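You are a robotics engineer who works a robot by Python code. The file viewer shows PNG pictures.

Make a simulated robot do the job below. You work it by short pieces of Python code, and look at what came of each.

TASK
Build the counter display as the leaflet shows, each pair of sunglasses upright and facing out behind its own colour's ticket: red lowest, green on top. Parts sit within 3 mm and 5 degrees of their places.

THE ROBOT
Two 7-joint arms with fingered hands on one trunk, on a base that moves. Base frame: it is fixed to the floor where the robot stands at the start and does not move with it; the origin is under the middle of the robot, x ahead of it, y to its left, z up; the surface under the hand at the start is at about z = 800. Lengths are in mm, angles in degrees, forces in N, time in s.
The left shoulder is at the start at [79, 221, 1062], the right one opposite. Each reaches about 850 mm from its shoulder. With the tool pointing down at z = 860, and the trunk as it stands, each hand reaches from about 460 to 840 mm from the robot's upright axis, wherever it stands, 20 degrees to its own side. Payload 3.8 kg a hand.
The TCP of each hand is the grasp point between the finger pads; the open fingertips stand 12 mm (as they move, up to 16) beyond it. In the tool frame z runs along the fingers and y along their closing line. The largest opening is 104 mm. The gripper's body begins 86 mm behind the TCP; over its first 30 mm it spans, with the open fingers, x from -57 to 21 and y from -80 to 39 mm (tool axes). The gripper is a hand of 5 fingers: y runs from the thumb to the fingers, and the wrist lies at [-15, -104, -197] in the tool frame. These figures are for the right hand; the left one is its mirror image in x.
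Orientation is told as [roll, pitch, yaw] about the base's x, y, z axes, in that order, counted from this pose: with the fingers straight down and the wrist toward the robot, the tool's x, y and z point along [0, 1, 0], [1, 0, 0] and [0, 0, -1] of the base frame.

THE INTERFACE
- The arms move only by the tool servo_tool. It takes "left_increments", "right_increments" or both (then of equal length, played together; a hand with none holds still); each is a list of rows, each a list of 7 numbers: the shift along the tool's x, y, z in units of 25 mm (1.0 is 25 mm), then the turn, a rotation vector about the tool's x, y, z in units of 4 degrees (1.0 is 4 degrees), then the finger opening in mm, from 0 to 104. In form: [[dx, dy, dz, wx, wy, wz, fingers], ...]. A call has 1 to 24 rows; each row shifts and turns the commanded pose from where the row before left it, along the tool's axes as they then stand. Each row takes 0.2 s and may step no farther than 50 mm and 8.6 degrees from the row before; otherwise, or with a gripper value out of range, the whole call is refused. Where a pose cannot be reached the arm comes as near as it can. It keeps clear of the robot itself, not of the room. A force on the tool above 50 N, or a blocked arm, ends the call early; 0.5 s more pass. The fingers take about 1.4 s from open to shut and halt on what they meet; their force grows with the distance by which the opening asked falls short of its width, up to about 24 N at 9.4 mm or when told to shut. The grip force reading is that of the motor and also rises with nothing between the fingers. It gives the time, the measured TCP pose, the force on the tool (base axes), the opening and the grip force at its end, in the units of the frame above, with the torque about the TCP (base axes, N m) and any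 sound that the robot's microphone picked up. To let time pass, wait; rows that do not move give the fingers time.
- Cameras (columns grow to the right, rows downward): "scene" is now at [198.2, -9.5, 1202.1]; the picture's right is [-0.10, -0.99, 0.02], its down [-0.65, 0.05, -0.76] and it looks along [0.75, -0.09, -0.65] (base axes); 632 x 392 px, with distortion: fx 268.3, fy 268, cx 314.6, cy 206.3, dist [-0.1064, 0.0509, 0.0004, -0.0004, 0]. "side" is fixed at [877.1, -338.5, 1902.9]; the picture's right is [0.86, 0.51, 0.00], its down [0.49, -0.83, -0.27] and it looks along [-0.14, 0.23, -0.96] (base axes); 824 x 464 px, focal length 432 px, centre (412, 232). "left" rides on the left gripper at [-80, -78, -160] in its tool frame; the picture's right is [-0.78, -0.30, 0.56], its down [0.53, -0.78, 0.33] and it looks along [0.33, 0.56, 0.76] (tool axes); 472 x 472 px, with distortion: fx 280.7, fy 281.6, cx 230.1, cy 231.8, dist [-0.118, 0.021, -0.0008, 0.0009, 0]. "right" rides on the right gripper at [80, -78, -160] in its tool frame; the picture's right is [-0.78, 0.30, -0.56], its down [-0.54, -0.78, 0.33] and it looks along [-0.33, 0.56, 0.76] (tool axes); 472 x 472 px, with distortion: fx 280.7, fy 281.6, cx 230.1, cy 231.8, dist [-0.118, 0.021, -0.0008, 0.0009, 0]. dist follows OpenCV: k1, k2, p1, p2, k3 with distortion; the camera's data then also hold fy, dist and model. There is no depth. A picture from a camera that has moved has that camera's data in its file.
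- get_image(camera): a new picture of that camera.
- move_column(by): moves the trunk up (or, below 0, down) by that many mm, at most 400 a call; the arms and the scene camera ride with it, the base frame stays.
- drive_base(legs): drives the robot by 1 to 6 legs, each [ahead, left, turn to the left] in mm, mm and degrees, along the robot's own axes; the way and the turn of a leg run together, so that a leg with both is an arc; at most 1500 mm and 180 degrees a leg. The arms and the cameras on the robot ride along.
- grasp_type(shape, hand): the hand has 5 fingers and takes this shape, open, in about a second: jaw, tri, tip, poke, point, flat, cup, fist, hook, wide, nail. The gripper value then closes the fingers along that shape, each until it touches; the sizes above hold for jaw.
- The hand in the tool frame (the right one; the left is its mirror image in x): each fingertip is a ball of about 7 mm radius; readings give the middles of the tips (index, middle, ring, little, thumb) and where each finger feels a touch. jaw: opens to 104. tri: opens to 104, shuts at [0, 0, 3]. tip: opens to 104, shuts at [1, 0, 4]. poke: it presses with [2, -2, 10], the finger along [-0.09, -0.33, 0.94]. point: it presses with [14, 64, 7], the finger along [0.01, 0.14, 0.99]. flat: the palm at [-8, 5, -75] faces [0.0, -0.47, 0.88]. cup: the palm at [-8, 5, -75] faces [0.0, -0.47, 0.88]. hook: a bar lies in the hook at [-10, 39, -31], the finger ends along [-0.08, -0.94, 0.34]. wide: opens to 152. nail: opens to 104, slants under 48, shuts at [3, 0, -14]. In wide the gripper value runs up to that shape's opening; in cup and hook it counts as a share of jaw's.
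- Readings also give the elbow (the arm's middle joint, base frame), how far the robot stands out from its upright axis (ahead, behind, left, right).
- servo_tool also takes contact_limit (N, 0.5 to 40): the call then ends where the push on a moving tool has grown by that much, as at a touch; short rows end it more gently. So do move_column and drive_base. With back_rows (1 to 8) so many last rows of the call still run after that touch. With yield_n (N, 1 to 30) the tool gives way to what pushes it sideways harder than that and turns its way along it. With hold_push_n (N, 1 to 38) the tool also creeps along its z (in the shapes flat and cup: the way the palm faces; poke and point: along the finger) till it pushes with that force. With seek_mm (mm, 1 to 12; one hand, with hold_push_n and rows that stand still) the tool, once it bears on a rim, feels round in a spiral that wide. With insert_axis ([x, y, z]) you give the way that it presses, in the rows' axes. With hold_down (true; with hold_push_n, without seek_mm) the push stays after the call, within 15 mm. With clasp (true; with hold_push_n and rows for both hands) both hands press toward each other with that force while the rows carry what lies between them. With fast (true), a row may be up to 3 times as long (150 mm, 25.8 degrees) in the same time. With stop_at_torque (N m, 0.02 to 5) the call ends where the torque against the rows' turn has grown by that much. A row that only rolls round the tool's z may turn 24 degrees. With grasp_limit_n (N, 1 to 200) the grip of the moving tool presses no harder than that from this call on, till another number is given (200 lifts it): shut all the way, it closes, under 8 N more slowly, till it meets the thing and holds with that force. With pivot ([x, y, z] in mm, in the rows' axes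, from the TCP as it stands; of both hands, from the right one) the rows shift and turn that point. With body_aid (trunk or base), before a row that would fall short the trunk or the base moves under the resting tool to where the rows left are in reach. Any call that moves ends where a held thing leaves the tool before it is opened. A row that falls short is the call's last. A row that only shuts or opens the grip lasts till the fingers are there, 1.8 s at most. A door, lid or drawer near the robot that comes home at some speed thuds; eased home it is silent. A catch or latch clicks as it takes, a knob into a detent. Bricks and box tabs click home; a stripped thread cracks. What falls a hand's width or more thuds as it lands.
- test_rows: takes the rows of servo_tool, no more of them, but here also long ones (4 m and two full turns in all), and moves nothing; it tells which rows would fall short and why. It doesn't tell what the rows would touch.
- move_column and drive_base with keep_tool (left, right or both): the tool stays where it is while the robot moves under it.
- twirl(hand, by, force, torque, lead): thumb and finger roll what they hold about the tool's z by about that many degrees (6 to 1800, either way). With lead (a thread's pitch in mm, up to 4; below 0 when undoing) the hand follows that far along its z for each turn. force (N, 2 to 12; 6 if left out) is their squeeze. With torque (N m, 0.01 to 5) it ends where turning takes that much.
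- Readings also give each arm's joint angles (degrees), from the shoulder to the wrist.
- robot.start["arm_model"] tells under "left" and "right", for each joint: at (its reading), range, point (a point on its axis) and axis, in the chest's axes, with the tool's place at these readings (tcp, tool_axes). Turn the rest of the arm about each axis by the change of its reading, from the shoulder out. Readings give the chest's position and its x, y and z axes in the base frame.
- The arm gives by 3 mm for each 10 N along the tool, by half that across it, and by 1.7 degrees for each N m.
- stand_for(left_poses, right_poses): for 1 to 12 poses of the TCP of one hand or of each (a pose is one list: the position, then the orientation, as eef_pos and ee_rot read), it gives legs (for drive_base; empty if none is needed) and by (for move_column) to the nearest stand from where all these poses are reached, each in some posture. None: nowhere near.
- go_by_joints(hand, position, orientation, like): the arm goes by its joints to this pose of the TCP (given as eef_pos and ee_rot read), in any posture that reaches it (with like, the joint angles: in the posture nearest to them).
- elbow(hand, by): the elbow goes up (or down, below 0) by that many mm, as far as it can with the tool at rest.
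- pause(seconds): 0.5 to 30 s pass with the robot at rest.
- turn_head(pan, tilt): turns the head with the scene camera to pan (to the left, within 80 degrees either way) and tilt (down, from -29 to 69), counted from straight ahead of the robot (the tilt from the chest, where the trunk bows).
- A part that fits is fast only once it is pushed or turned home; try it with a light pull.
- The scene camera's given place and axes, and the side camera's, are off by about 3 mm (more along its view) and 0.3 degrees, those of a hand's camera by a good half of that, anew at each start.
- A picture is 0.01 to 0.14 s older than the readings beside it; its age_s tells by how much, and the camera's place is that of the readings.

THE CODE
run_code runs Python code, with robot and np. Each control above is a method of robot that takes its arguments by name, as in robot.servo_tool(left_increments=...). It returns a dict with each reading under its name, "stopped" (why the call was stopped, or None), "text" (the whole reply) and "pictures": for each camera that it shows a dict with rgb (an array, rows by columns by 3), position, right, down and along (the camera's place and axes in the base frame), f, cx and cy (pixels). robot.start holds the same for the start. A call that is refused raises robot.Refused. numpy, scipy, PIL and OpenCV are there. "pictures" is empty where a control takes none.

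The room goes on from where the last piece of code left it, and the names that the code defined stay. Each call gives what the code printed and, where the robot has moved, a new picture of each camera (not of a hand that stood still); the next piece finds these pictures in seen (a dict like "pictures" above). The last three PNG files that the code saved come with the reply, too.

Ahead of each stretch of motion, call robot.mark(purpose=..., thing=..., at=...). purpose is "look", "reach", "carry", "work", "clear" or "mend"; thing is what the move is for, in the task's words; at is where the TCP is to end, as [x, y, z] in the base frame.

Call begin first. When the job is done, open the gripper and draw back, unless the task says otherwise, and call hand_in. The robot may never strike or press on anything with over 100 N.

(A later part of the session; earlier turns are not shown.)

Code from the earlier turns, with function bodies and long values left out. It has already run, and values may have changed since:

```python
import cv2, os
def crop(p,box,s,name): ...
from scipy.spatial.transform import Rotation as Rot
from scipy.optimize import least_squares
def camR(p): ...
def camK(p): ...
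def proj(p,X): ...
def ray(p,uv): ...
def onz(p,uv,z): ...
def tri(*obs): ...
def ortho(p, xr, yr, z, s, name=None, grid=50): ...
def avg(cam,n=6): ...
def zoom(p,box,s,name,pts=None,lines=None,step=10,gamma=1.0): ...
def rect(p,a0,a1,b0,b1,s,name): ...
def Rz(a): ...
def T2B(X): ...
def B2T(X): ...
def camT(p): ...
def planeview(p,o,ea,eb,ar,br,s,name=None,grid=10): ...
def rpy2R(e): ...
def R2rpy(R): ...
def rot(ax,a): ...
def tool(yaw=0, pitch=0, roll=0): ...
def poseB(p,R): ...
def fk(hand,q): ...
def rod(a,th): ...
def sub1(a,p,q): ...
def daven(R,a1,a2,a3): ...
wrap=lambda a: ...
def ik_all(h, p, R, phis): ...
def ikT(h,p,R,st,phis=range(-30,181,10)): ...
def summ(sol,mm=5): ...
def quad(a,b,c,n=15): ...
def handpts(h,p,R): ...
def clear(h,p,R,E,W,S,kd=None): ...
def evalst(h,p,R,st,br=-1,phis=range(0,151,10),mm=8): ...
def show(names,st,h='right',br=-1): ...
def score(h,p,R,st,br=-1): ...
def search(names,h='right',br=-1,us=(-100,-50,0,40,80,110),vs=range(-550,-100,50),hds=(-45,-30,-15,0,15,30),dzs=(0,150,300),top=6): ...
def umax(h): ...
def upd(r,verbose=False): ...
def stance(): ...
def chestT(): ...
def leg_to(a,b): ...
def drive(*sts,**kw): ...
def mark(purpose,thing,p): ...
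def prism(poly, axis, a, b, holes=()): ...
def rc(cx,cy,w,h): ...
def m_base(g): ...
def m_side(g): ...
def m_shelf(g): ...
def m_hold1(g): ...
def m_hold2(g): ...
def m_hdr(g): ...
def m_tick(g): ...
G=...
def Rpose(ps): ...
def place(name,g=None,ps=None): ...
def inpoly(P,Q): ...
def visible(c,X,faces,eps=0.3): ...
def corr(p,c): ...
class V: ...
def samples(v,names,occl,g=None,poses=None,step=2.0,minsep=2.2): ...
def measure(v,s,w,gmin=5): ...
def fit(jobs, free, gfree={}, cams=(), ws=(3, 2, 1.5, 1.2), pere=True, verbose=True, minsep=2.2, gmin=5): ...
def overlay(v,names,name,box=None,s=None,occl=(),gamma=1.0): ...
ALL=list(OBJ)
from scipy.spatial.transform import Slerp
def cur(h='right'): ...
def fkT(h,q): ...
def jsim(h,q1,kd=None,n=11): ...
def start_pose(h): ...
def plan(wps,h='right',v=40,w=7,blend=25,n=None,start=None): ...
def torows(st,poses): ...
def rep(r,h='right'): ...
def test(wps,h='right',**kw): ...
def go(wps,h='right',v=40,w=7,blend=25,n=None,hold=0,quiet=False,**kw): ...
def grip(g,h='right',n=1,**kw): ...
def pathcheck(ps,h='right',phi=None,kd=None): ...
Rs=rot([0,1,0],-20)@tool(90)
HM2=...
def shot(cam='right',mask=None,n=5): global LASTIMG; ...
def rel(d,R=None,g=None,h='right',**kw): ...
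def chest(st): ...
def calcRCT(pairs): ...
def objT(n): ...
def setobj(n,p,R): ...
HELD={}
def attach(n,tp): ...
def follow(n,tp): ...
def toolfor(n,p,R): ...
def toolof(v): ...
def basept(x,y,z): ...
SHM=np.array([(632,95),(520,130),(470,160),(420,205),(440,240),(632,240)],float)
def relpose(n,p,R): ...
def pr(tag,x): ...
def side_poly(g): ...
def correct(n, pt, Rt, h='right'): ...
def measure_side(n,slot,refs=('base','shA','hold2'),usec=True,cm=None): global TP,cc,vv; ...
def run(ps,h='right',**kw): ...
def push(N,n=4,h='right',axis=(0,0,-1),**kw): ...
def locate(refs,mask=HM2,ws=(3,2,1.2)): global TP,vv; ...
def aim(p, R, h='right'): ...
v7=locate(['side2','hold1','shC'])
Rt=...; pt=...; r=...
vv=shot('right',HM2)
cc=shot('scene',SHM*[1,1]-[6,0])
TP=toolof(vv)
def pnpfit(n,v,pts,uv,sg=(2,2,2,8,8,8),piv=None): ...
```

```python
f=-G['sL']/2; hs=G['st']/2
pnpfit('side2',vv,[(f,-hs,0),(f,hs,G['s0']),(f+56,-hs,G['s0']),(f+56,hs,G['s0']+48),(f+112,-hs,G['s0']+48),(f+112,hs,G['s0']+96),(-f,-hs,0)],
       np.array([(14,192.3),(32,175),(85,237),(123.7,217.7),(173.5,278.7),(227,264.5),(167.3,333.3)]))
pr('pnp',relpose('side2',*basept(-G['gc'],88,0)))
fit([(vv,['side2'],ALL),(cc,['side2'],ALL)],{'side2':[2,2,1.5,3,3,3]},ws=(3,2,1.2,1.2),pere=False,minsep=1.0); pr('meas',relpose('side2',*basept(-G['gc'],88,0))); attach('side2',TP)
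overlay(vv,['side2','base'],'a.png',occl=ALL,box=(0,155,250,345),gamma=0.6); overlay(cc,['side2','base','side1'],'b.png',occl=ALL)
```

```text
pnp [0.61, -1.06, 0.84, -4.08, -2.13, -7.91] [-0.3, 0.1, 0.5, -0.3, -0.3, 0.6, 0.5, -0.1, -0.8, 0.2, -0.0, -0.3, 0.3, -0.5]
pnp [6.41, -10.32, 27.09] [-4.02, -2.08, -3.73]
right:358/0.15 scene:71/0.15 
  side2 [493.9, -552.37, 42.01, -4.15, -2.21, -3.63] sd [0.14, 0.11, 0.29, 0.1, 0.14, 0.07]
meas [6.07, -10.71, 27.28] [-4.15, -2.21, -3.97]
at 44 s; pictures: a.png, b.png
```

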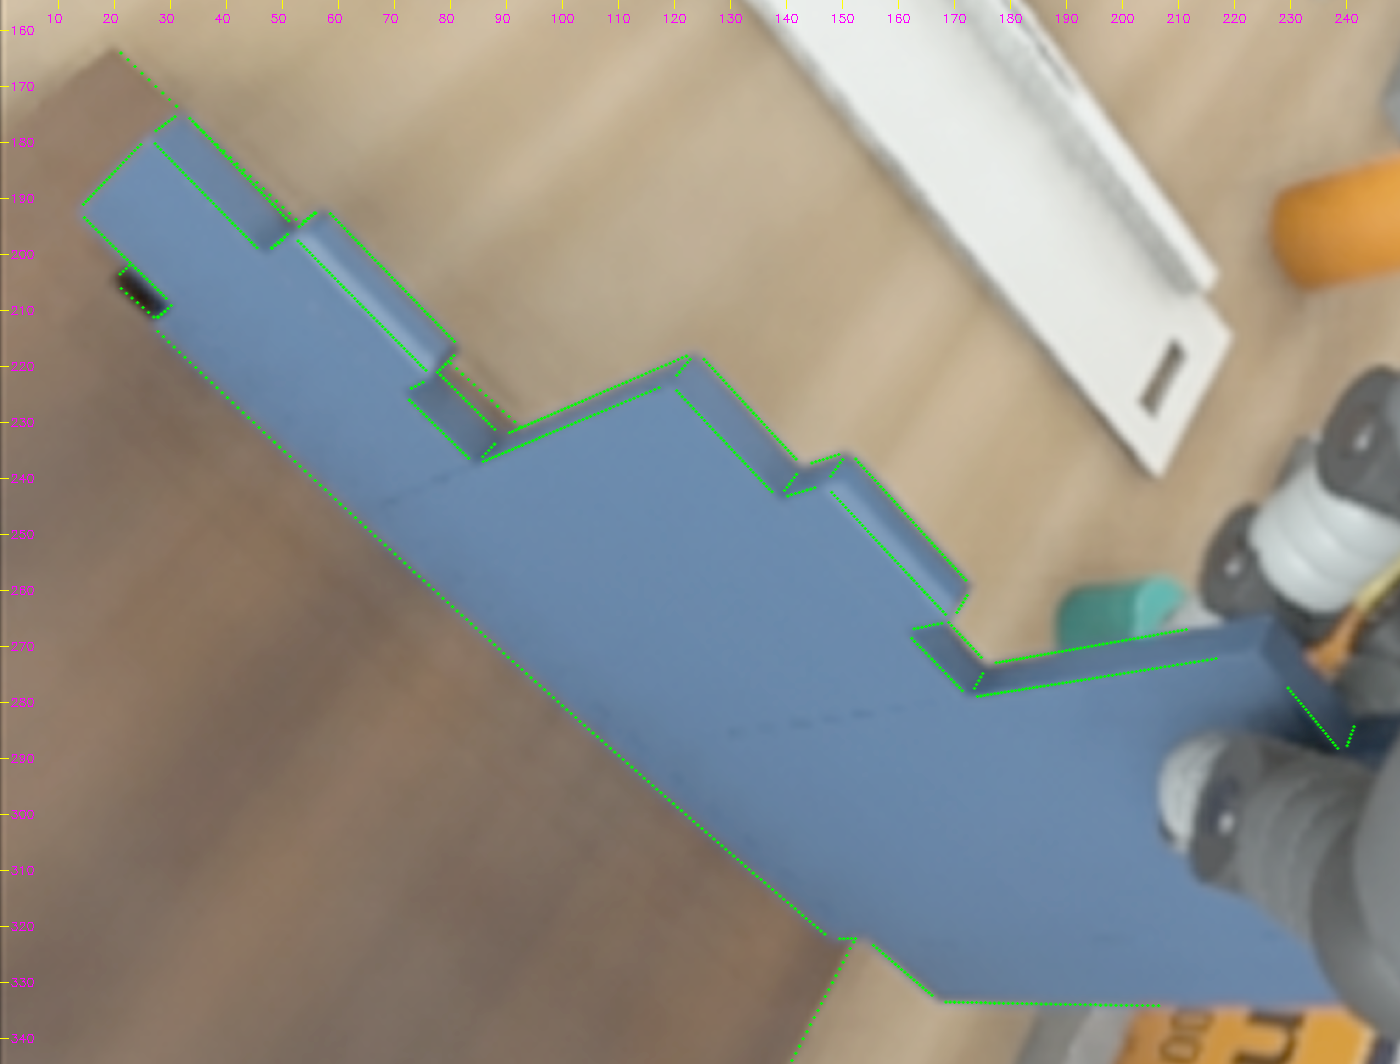

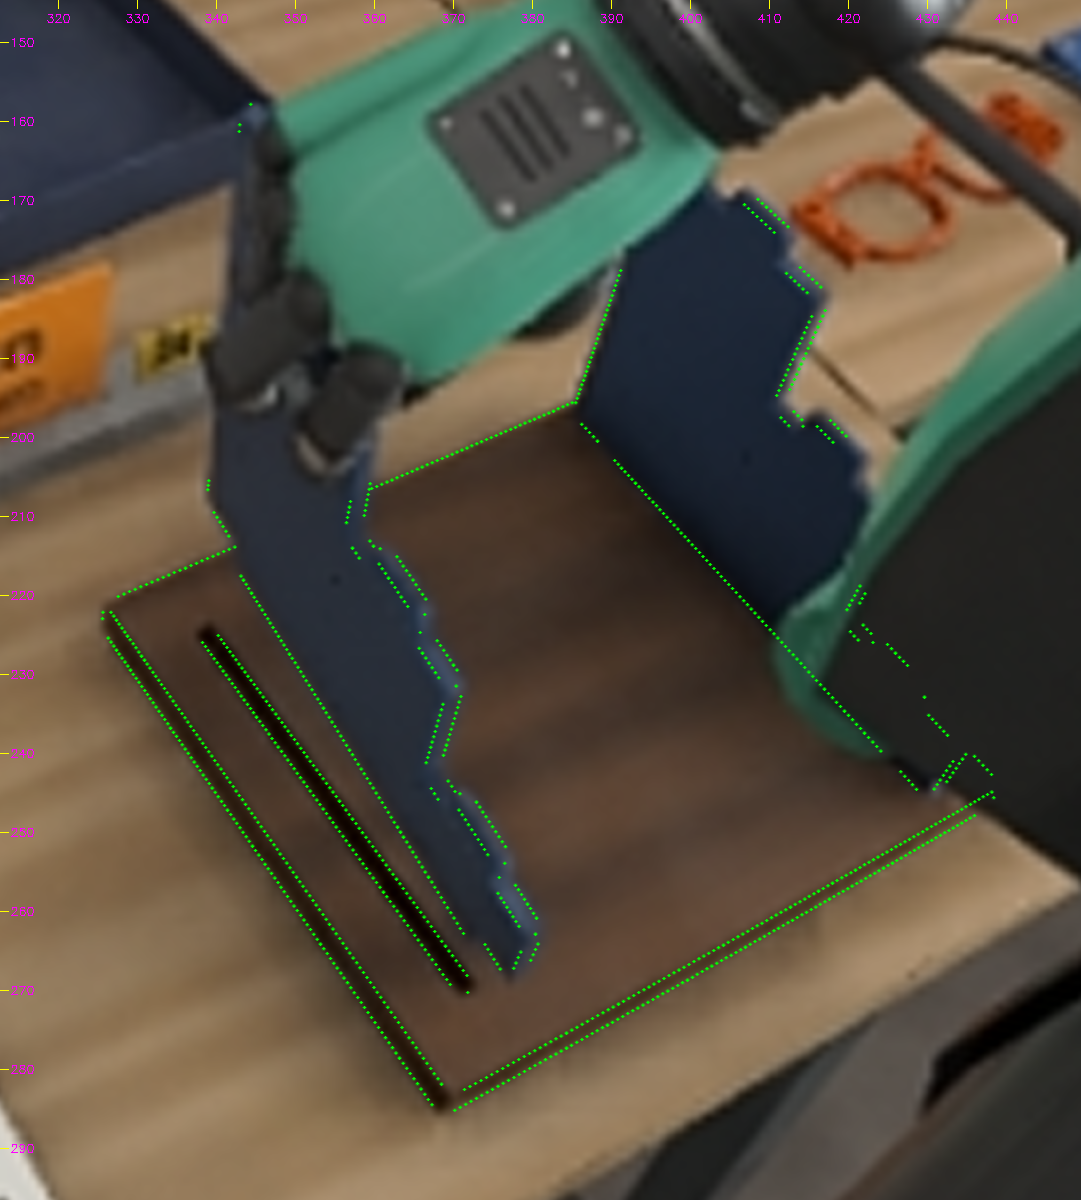

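```python
pt,Rt=correct('side2',*basept(-G['gc'],88,G['gh']+5)); print(pt-start_pose('right')[0],R2rpy(Rt))
r=go([(pt,Rt)],v=4,w=1.5,grasp_limit_n=12)
CM2=[np.array([(333,208),(334,165),(400,125),(520,80),(520,140),(405,175),(365,200),(354,213)],float)]
measure_side('side2',88,cm=CM2)
```

```text
[ -2.4   4.7 -12.8] [-18.6  -4.5  98.5]
t 45.8 stop None | p [ 520.1 -539.1  945.2] rpy [-18.5  -4.   98.3] F [ 0.   0.  -0.3] T [0.0, -0.02, -0.01] gap 0.0 gf 12.2 q [50, 106, -78, 117, 141, -44, -117] E [ 220. -746. 1296.]
   > right_touch: [[7.8, -1.1, 3.2], [-10.5, 2.6, 3.7], -, -, [-2.8, -5.2, 1.9]]
   > right joints allow a turn about the tool's z of: [100.0, -130.0]
e [-0.2, 0.27, 0.43, 0.05, 0.07, 0.04]
pred [-2.04, 0.03, 15.1] [-0.53, -0.13, -0.31]
right:101/0.22 scene:32/0.47 
  side2 [486.31, -543.9, 30.12, -2.11, 1.27, 0.63] sd [0.7, 0.23, 0.42, 0.23, 0.46, 0.3]
meas [-1.47, -2.19, 15.4] [-2.11, 1.27, 0.29]
tongue ends [[-1.67, -2.96, 6.87], [-1.71, -2.2, 3.56]]
at 46 s; pictures: scene, right, side, a.png, b.png
```

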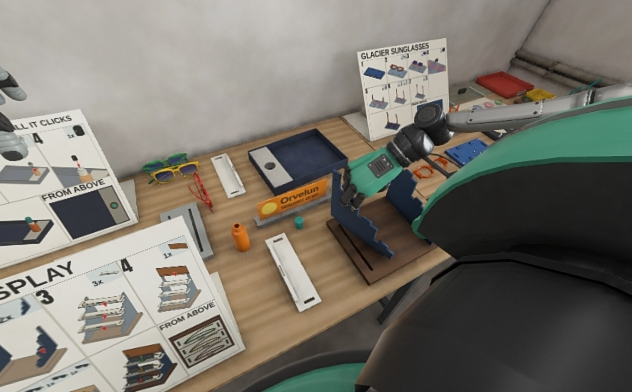

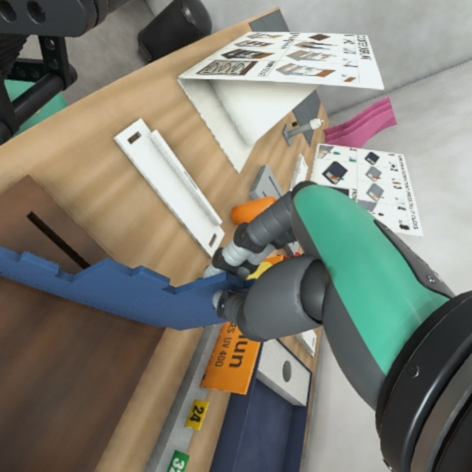

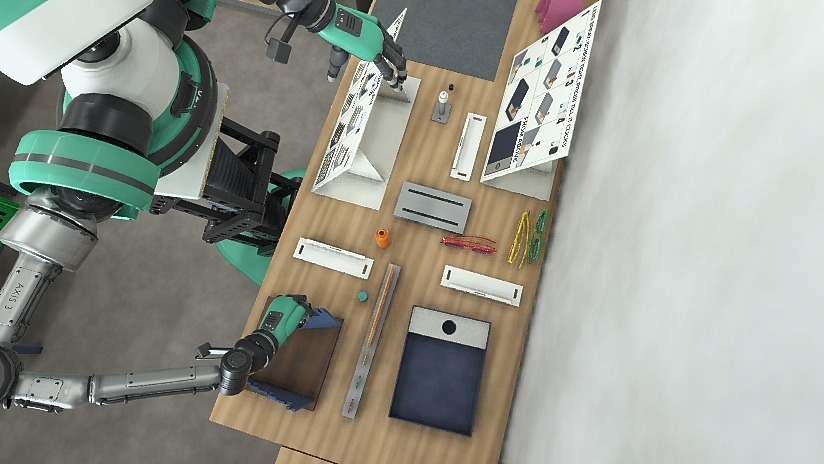

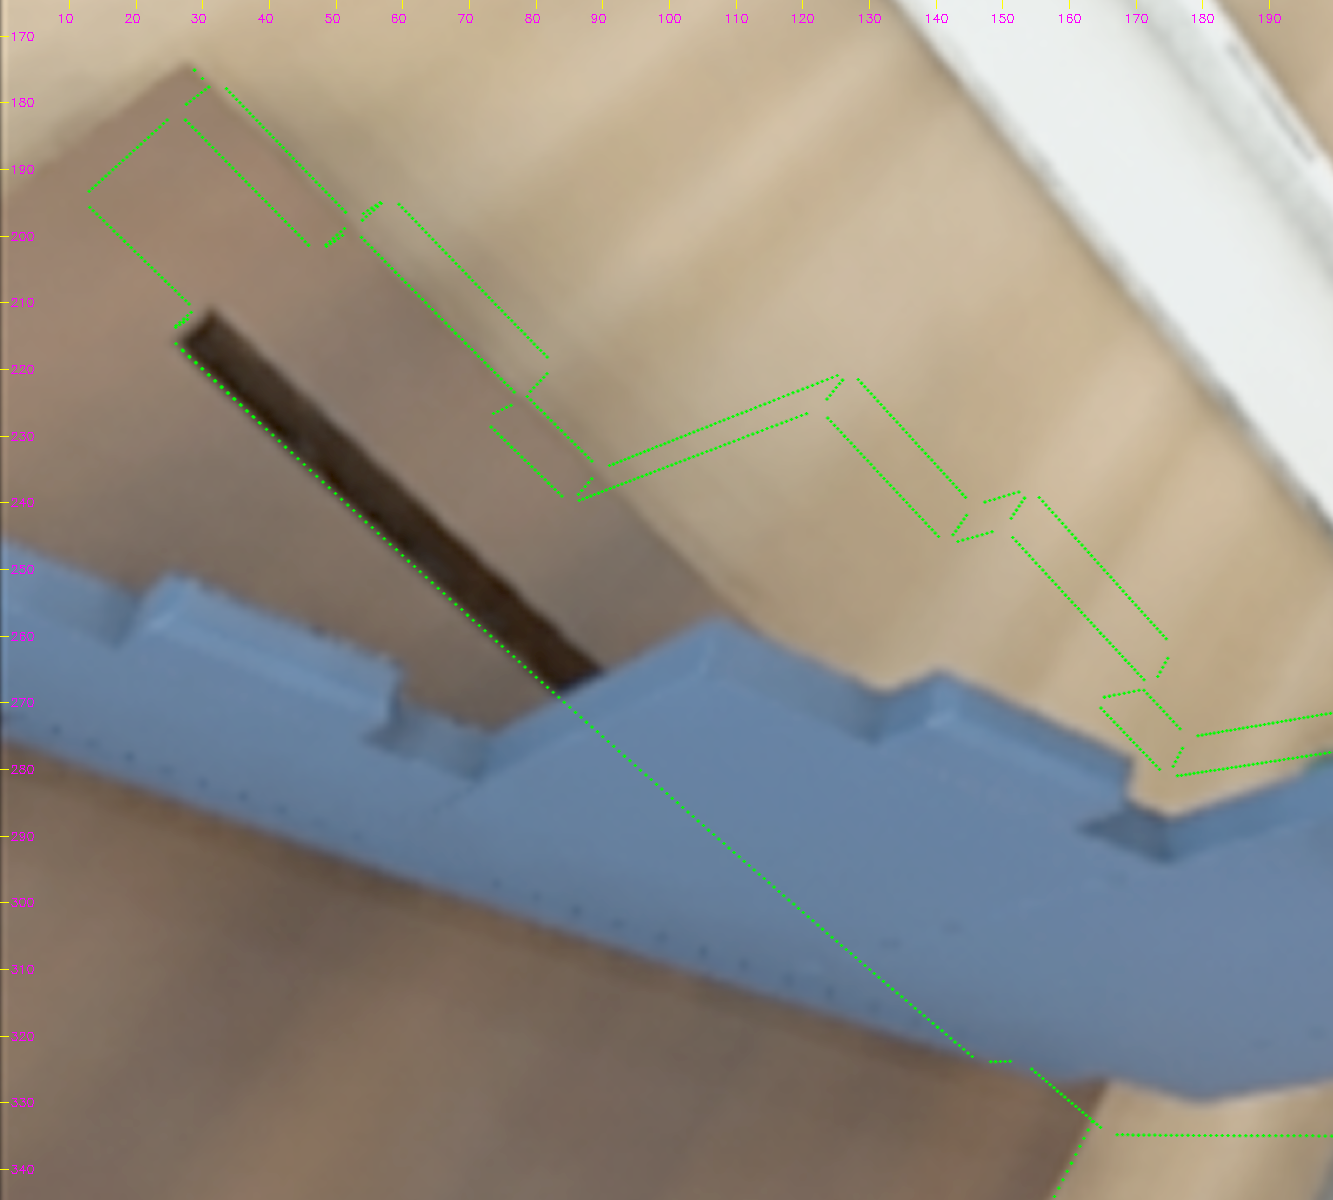

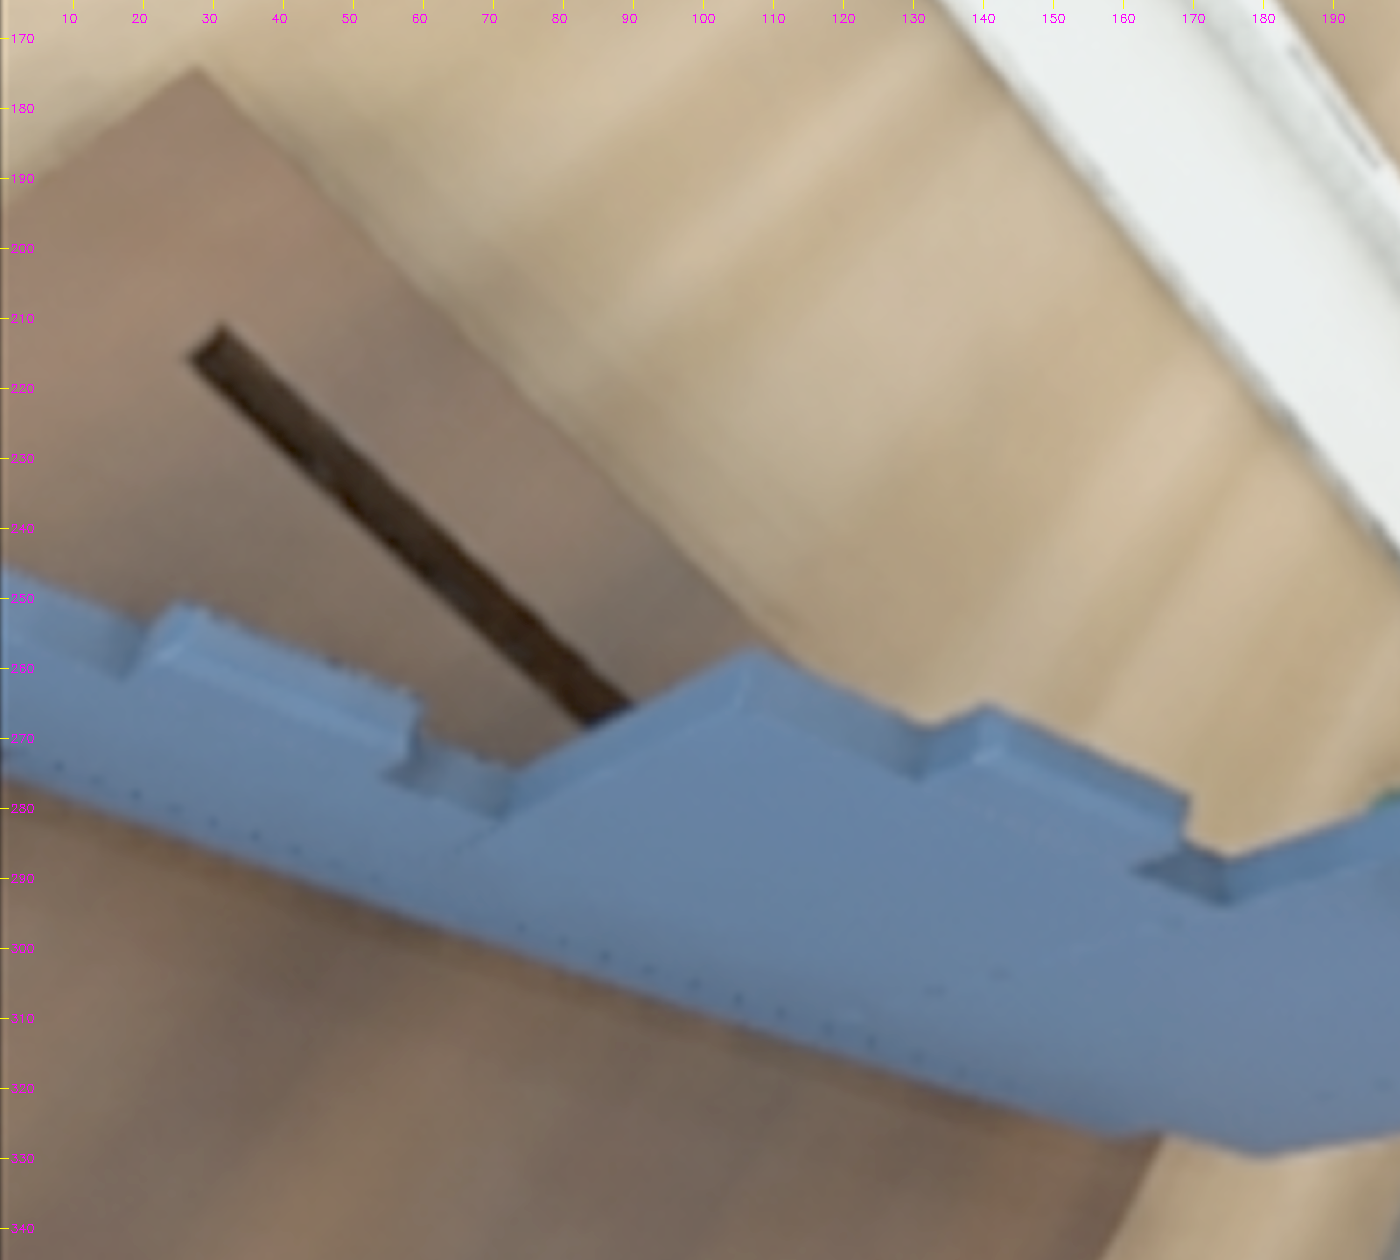

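```python
r1=robot.get_image(camera='right'); print(r1['text'][:1500])
vv=shot('right',HM2); cc=shot('scene',SHM*[1,1]-[6,0]); cc.masks+=CM2
fit([(vv,['shA','hold2','base'],['hdr','side1'])],{},ws=(2,1.2)); TP=toolof(vv)
zoom(vv.p,(0,200,260,345),5.5,'a.png',gamma=0.6)
```

```text
taken
right:610/0.20
at 46 s; pictures: a.png
```

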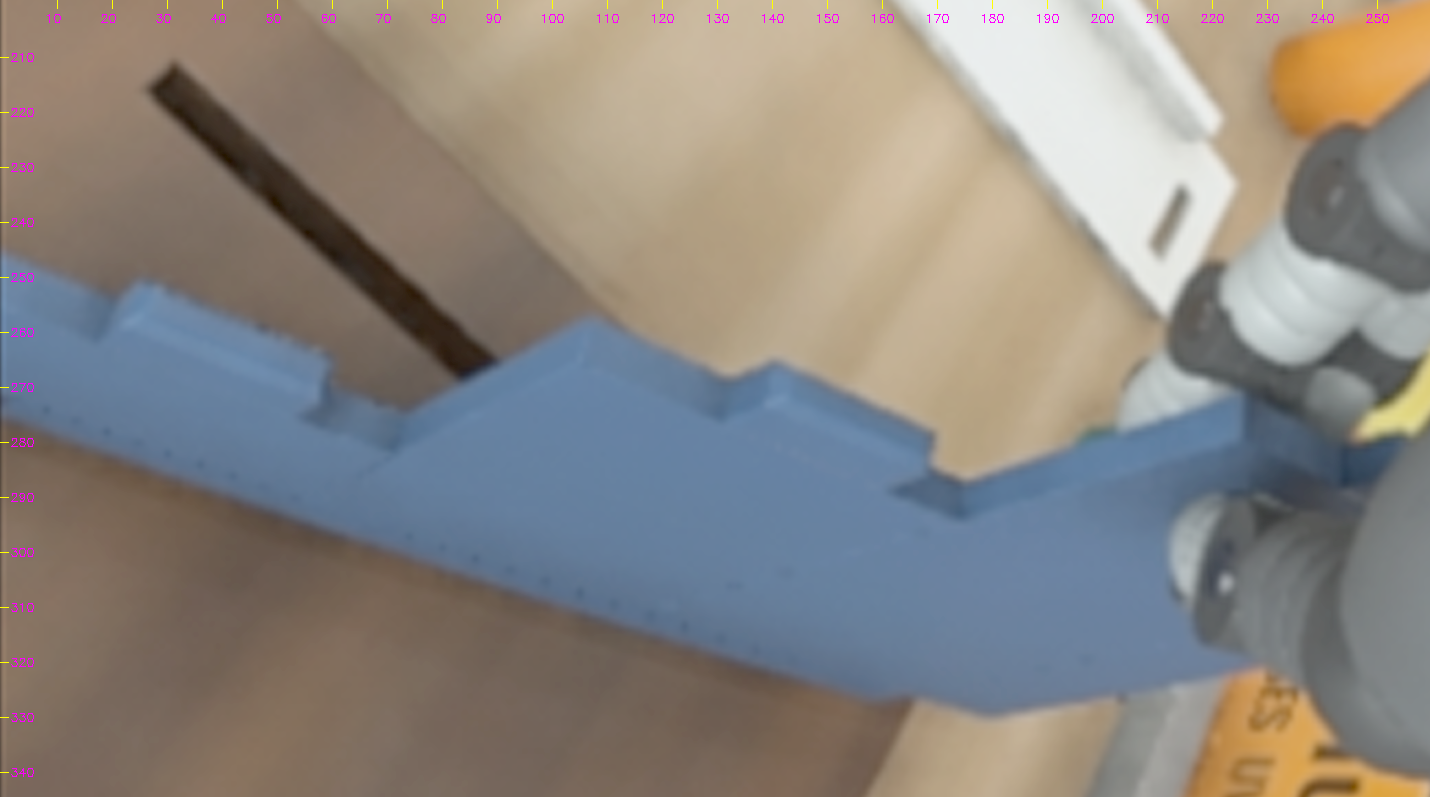

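```python
follow('side2',TP)
pnpfit('side2',vv,[(f+19,-hs,G['s0']),(f+56,-hs,G['s0']),(f+56,hs,G['s0']+48),(f+112,-hs,G['s0']+48),(f+112,hs,G['s0']+96),(-f,-hs,0)],
       np.array([(17.5,261.3),(71.5,281.7),(107,257),(174.5,294),(226,271),(180.5,330)]),sg=(3,3,3,20,20,30))
pr('pnp',relpose('side2',*basept(-G['gc'],88,0)))
fit([(vv,['side2'],ALL),(cc,['side2'],ALL)],{'side2':[2,2,1.5,3,3,3]},ws=(3,2,1.2,1.2),pere=False,minsep=1.0); pr('meas',relpose('side2',*basept(-G['gc'],88,0))); attach('side2',TP)
q,S=objT('side2'); b,B=basept(0,88,0)
print('tongue ends',[(B.T@(q+S@np.array([G['gc']+s*75,0,-G['gh']])-b)-[s*75,0,0]).round(2).tolist() for s in(-1,1)])
overlay(vv,['side2','base'],'a.png',occl=ALL,box=(0,175,250,345),gamma=0.6); overlay(cc,['side2','base','side1'],'b.png',occl=ALL)
```

```text
pnp [-0.77, -2.61, 1.63, -3.85, -4.73, 18.57] [0.4, 0.2, -0.1, 0.1, 0.1, -0.2, -0.0, 0.1, -0.1, -0.1, -0.3, -0.2]
pnp [11.46, -21.55, 15.89] [-6.67, -2.7, 18.94]
right:305/0.12 scene:82/0.28 
  side2 [499.01, -563.85, 30.32, -6.98, -2.47, 19.33] sd [0.27, 0.16, 0.33, 0.08, 0.21, 0.07]
meas [11.12, -22.21, 15.6] [-6.98, -2.47, 18.99]
tongue ends [[16.19, -48.26, 2.12], [7.9, 0.5, 8.6]]
at 46 s; pictures: a.png, b.png
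```

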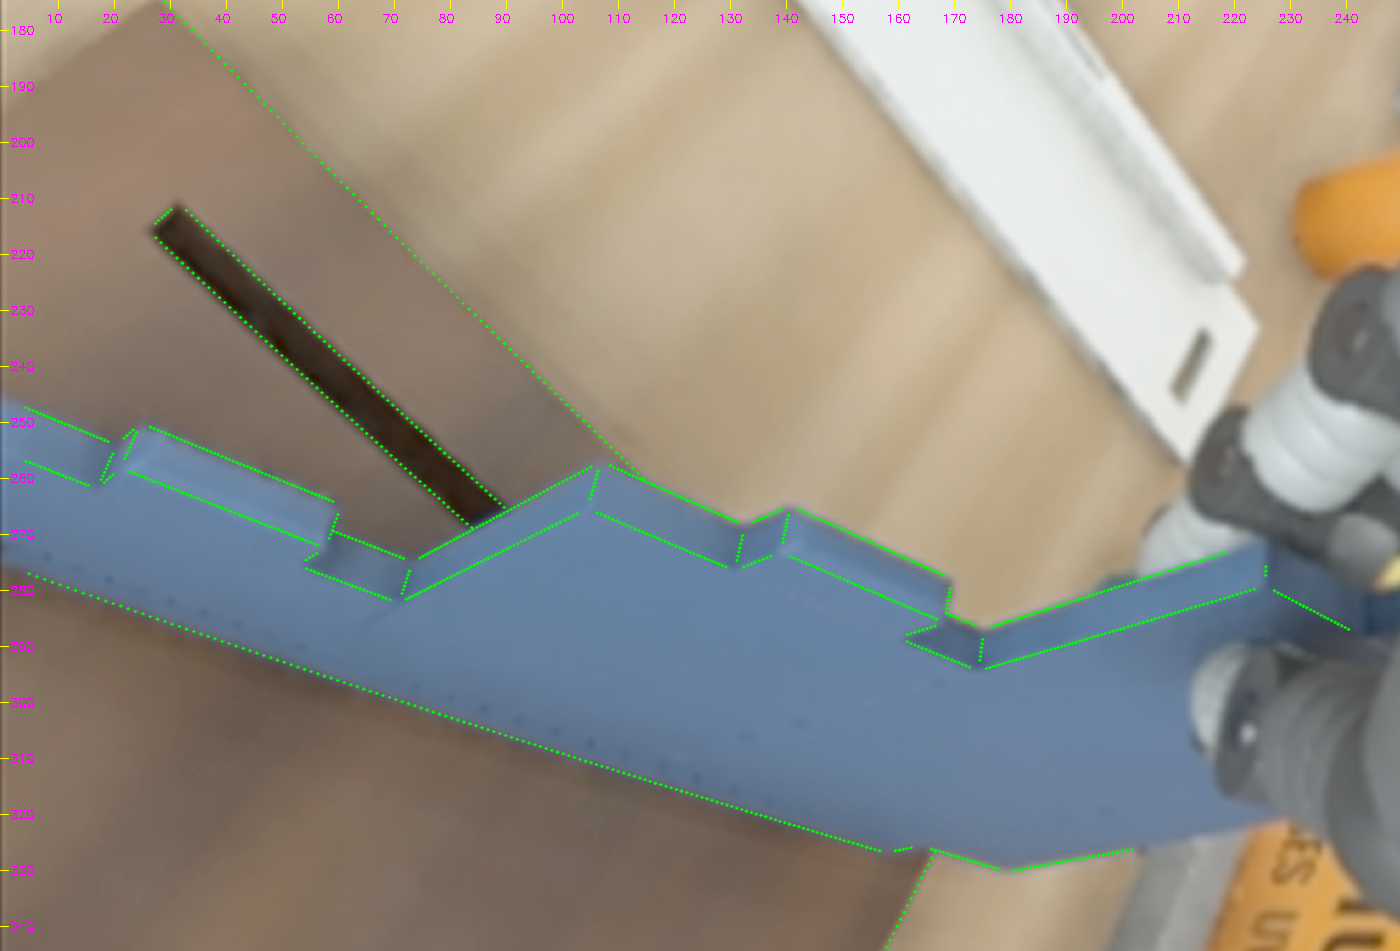

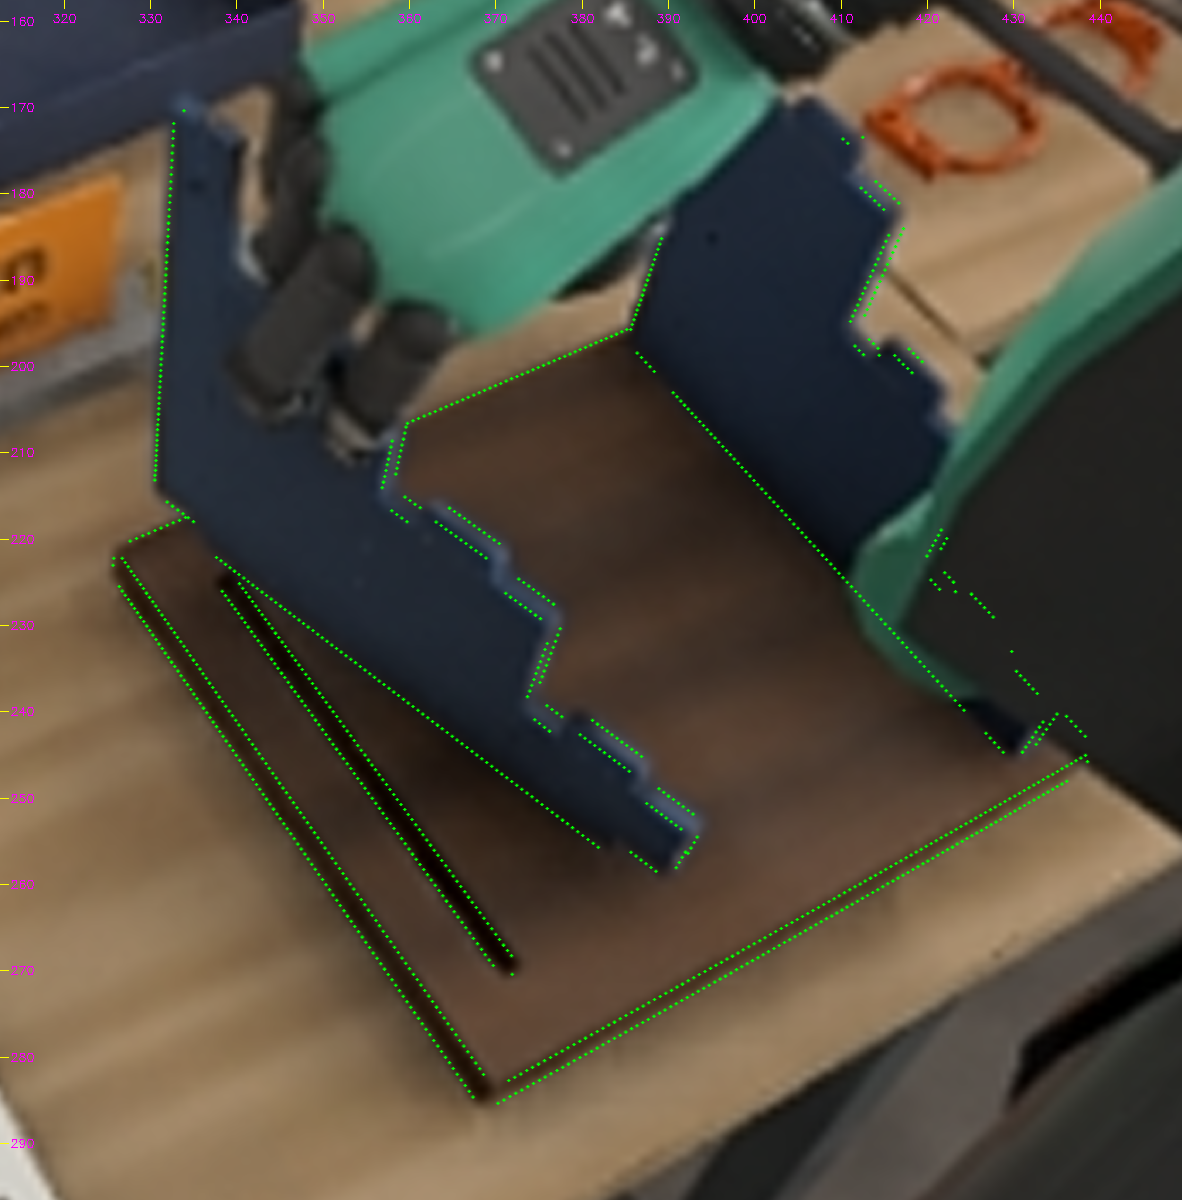

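```python
pt,Rt=correct('side2',*basept(-G['gc'],88,G['gh']+7)); print(pt-start_pose('right')[0],R2rpy(Rt))
p,R=start_pose('right'); Rm=Slerp([0,1],Rot.from_matrix([R,Rt]))(0.3).as_matrix()
wp=[(p*0.7+pt*0.3+[0,0,3],Rm),(pt,Rt)]
test(wp,v=10,w=3,blend=5)
mark('mend','second side panel',pt)
r=go(wp,v=10,w=3,blend=5,hold=2)
CM2=[np.array([(333,208),(334,165),(400,125),(520,80),(520,140),(405,178),(368,203),(354,213)],float)]
measure_side('side2',88,cm=CM2)
```

```text
[0.7 0.5 1.6] [-14.7 -10.4  79. ]
9 rows: every row is in reach
t 48.2 stop None | p [ 521.5 -538.1  945.7] rpy [-14.5 -10.7  79.2] F [ 0.1 -0.1 -0.4] T [-0.01, -0.02, 0.0] gap 0.8 gf 11.9 q [55, 110, -86, 120, 151, -34, -111] E [ 199. -743. 1303.]
   > right_mean force: [0.11, 0.03, -0.79]
   > right_touch: [[9.6, 0.0, 4.0], [-10.4, 1.2, 2.1], -, -, [2.5, -5.7, 2.5]]
   > right joints allow a turn about the tool's z of: [80.0, -150.0]
e [-0.24, -0.01, 0.4, 0.04, 0.06, 0.09]
pred [0.49, 1.36, 17.13] [0.32, 0.06, 0.43]
right:93/0.48 scene:18/0.53 
  side2 [488.34, -539.23, 31.96, 0.63, 0.91, 3.25] sd [0.82, 0.26, 0.46, 0.22, 0.66, 0.31]
meas [0.59, 2.46, 17.24] [0.63, 0.91, 2.92]
tongue ends [[0.53, -1.35, 8.23], [0.31, 6.28, 5.84]]
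at 48 s; pictures: scene, right, side, a.png, b.png
```

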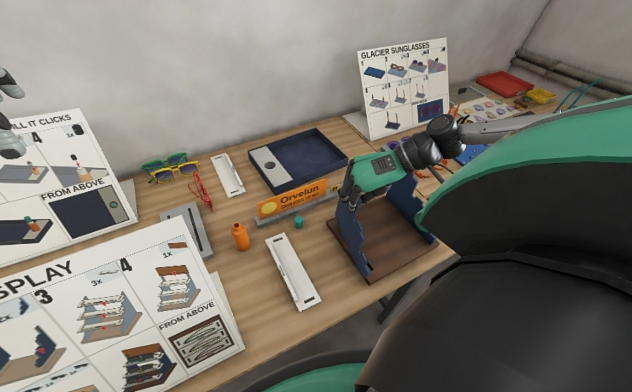

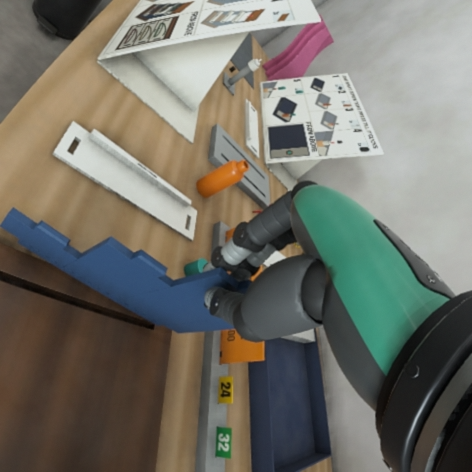

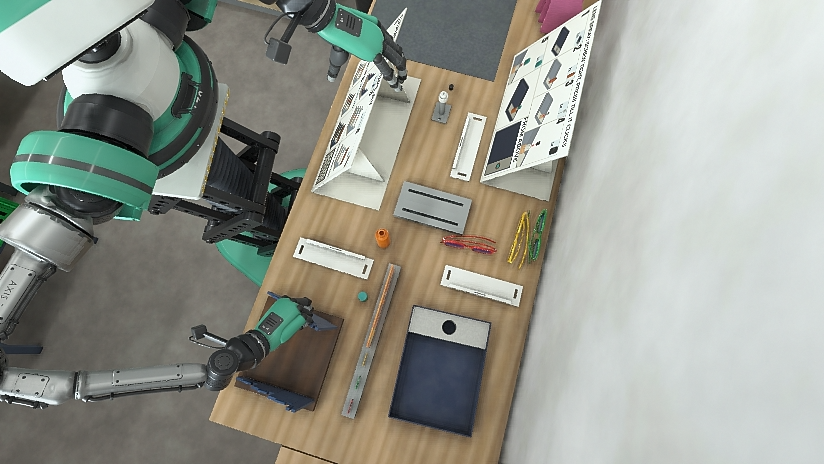

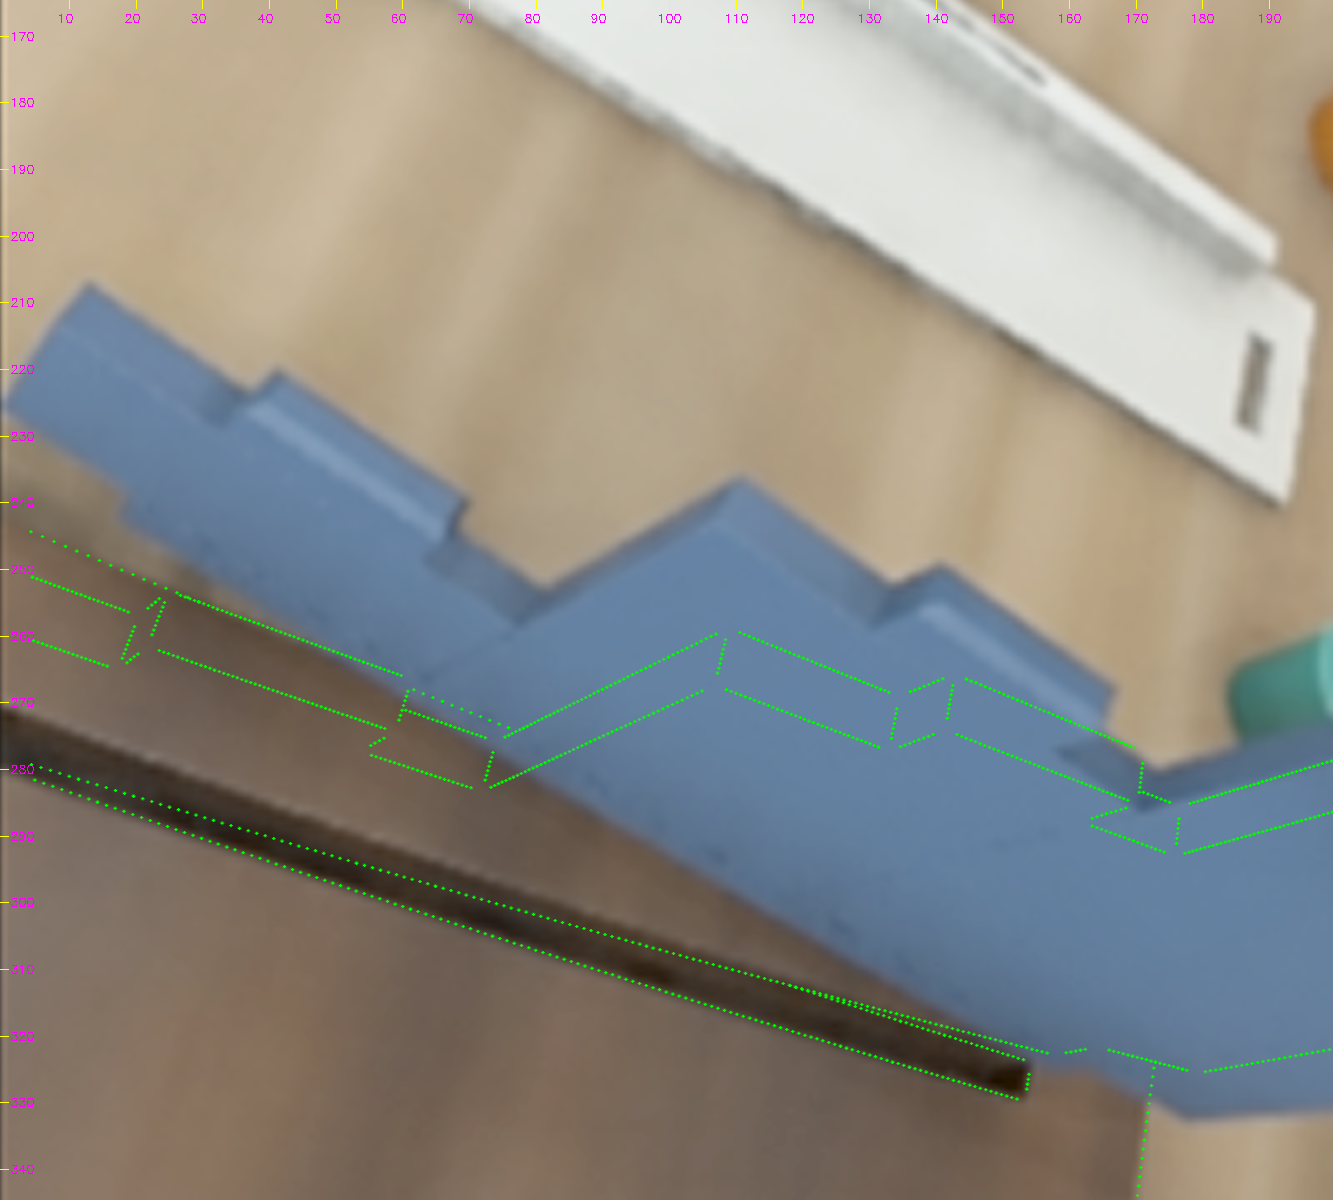

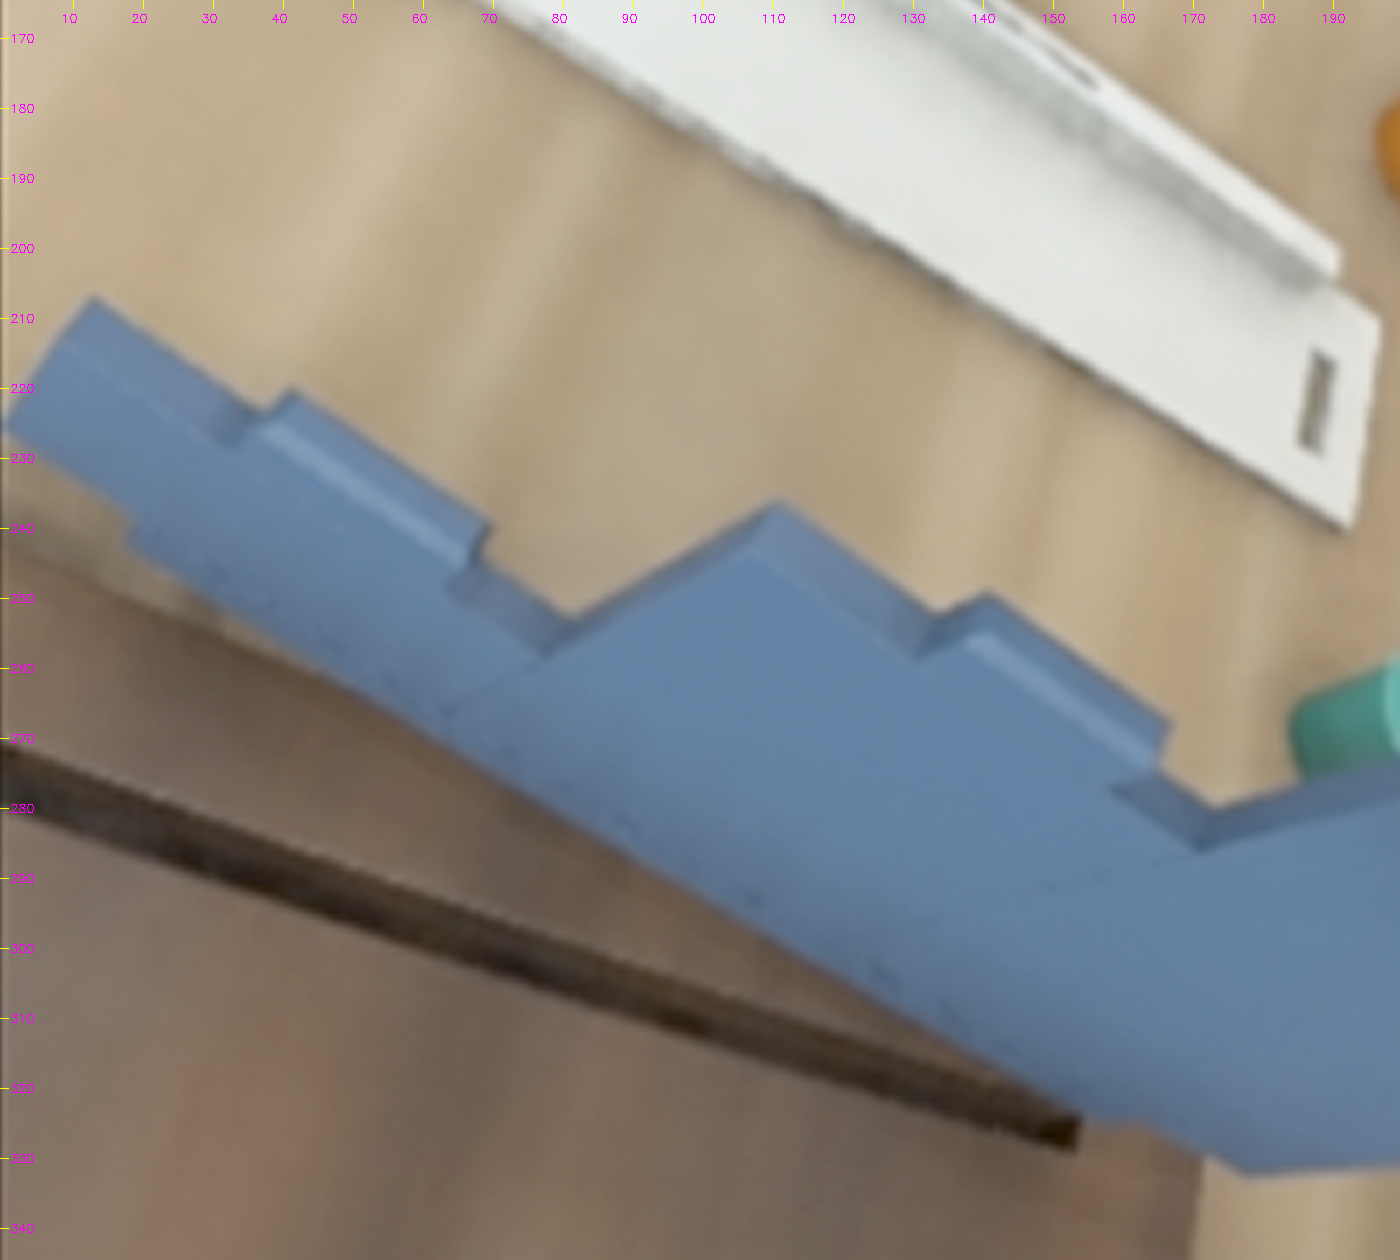

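```python
from scipy.optimize import minimize
def silh(v,n,ps=None,sc=1):
    s,F=place(n,None,ps); m=np.zeros(v.im.shape[:2],np.uint8); c=v.c()
    for f_ in F:
        D=np.concatenate([np.linspace(f_[i],f_[(i+1)%len(f_)],3,endpoint=False) for i in range(len(f_))])
        cv2.fillPoly(m,[np.round(proj(c,D)*8).astype(np.int32)],255,cv2.LINE_8,3)
    return m>0
def coarse(n,v,cm,roi,rng=(10,6,25)):
    ok=np.zeros(cm.shape,np.uint8); ok[roi[1]:roi[3],roi[0]:roi[2]]=1
    for m in v.masks: cv2.fillPoly(ok,[m.astype(np.int32)],0)
    ok=ok>0; p0,R0=objT(n); piv=TP[0]
    def mk(x): dR=Rot.from_rotvec(np.radians(x[:3])).as_matrix(); return piv+dR@(p0-piv),dR@R0
    def cost(x):
        setobj(n,*mk(x)); m=silh(v,n); return ((m^cm)&ok).sum()+5*np.sum(np.square(x[:2]))
    best=min(([a,0,c] for a in np.linspace(-rng[0],rng[0],5) for c in np.linspace(-rng[2],rng[2],11)),key=lambda x:cost(np.array(x)))
    x0=np.array(best,float); s=minimize(cost,x0,method='Nelder-Mead',options=dict(initial_simplex=np.r_[[x0],x0+np.eye(3)*2.5],xatol=.1,fatol=3,maxfev=120)); cost(s.x); print('coarse',s.x.round(1).tolist(),int(s.fun))
def bluemask(v):
    a=v.p['rgb'].astype(float); return (a[...,2]>a[...,0]*1.35)&(a[...,2]>a[...,1]*1.1)&(a[...,2]>35)
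def measure_side(n,slot,refs=('base','shA','hold2'),cm=None,show=True):
    global TP,vv,cc
    vv=shot('right',HM2); cc=shot('scene',SHM*[1,1]-[6,0]); cc.masks+=list(cm or [])
    TP=toolof(vv); follow(n,TP); coarse(n,vv,bluemask(vv),(0,150,235,350))
    attach(n,TP)
    fit([(vv,list(refs),ALL),(cc,['base','shA','shB','hold2','hdr'],ALL)],{},ws=(3,2,1.2),verbose=False); TP=toolof(vv); follow(n,TP)
    fit([(vv,[n],ALL)],{n:[3,3,1.5,2,2,2]},ws=(5,3,2),pere=False,minsep=1.0,verbose=False)
    fit([(vv,[n],ALL),(cc,[n],ALL)],{n:[2,2,1,2,2,2]},ws=(2,1.2,1.2),pere=False,minsep=1.0)
    x=relpose(n,*basept(-G['gc'],slot,0)); pr('meas',x); attach(n,TP)
    print('in hand',Rot.from_matrix(HELD[n][1]@Rs).as_rotvec(degrees=True).round(2).tolist())
    q,S=objT(n); b,B=basept(0,slot,0)
    print('tongue ends',[(B.T@(q+S@np.array([G['gc']+s*75,0,-G['gh']])-b)-[s*75,0,0]).round(2).tolist() for s in(-1,1)])
    if show: overlay(vv,[n,'base'],'a.png',occl=ALL,box=(0,155,250,345),gamma=0.6)
measure_side('side2',88,cm=CM2,show=False)
r=upd(robot.pause(seconds=2)); rep(r); print(r['right_fingertips'])
measure_side('side2',88,cm=CM2)
```

```text
coarse [3.4, 0.8, -11.1] 1301
right:348/0.12 scene:71/0.30 
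  side2 [489.16, -525.96, 29.96, 4.72, -1.12, -10.23] sd [0.19, 0.13, 0.32, 0.09, 0.16, 0.08]
meas [1.49, 15.73, 15.24] [4.72, -1.12, -10.57]
in hand [5.48, -6.46, -2.4]
tongue ends [[3.16, 30.64, 3.53], [0.59, 3.13, 6.46]]
t 50.2 stop None | p [ 521.5 -538.   945.6] rpy [-14.5 -10.7  79.3] F [ 0.3  1.3 -0.7] T [-0.03, -0.02, -0.01] gap 0.3 gf 12.0 q [55, 110, -86, 120, 151, -34, -111] E [ 199. -743. 1303.]
   > right_mean force: [-0.12, -0.03, -0.59]
   > right_touch: [[8.6, -0.7, 3.3], [-8.8, 1.1, 2.4], -, -, [0.7, -6.2, 2.9]]
[[10.9, 3.5, 4.1], [-9.1, 6.0, 4.0], [-25.9, -3.9, -65.9], [-36.8, -5.4, -71.1], [1.4, -10.7, 2.7]]
coarse [-0.5, 0.2, 2.6] 700
right:343/0.14 scene:71/0.31 
  side2 [486.92, -528.92, 30.15, 3.71, -0.32, -7.95] sd [0.24, 0.13, 0.34, 0.09, 0.18, 0.08]
meas [-0.77, 12.78, 15.43] [3.71, -0.32, -8.29]
in hand [5.81, -5.38, -4.73]
tongue ends [[0.18, 24.53, 4.78], [-1.39, 2.9, 5.62]]
at 50 s; pictures: scene, side, a.png
```

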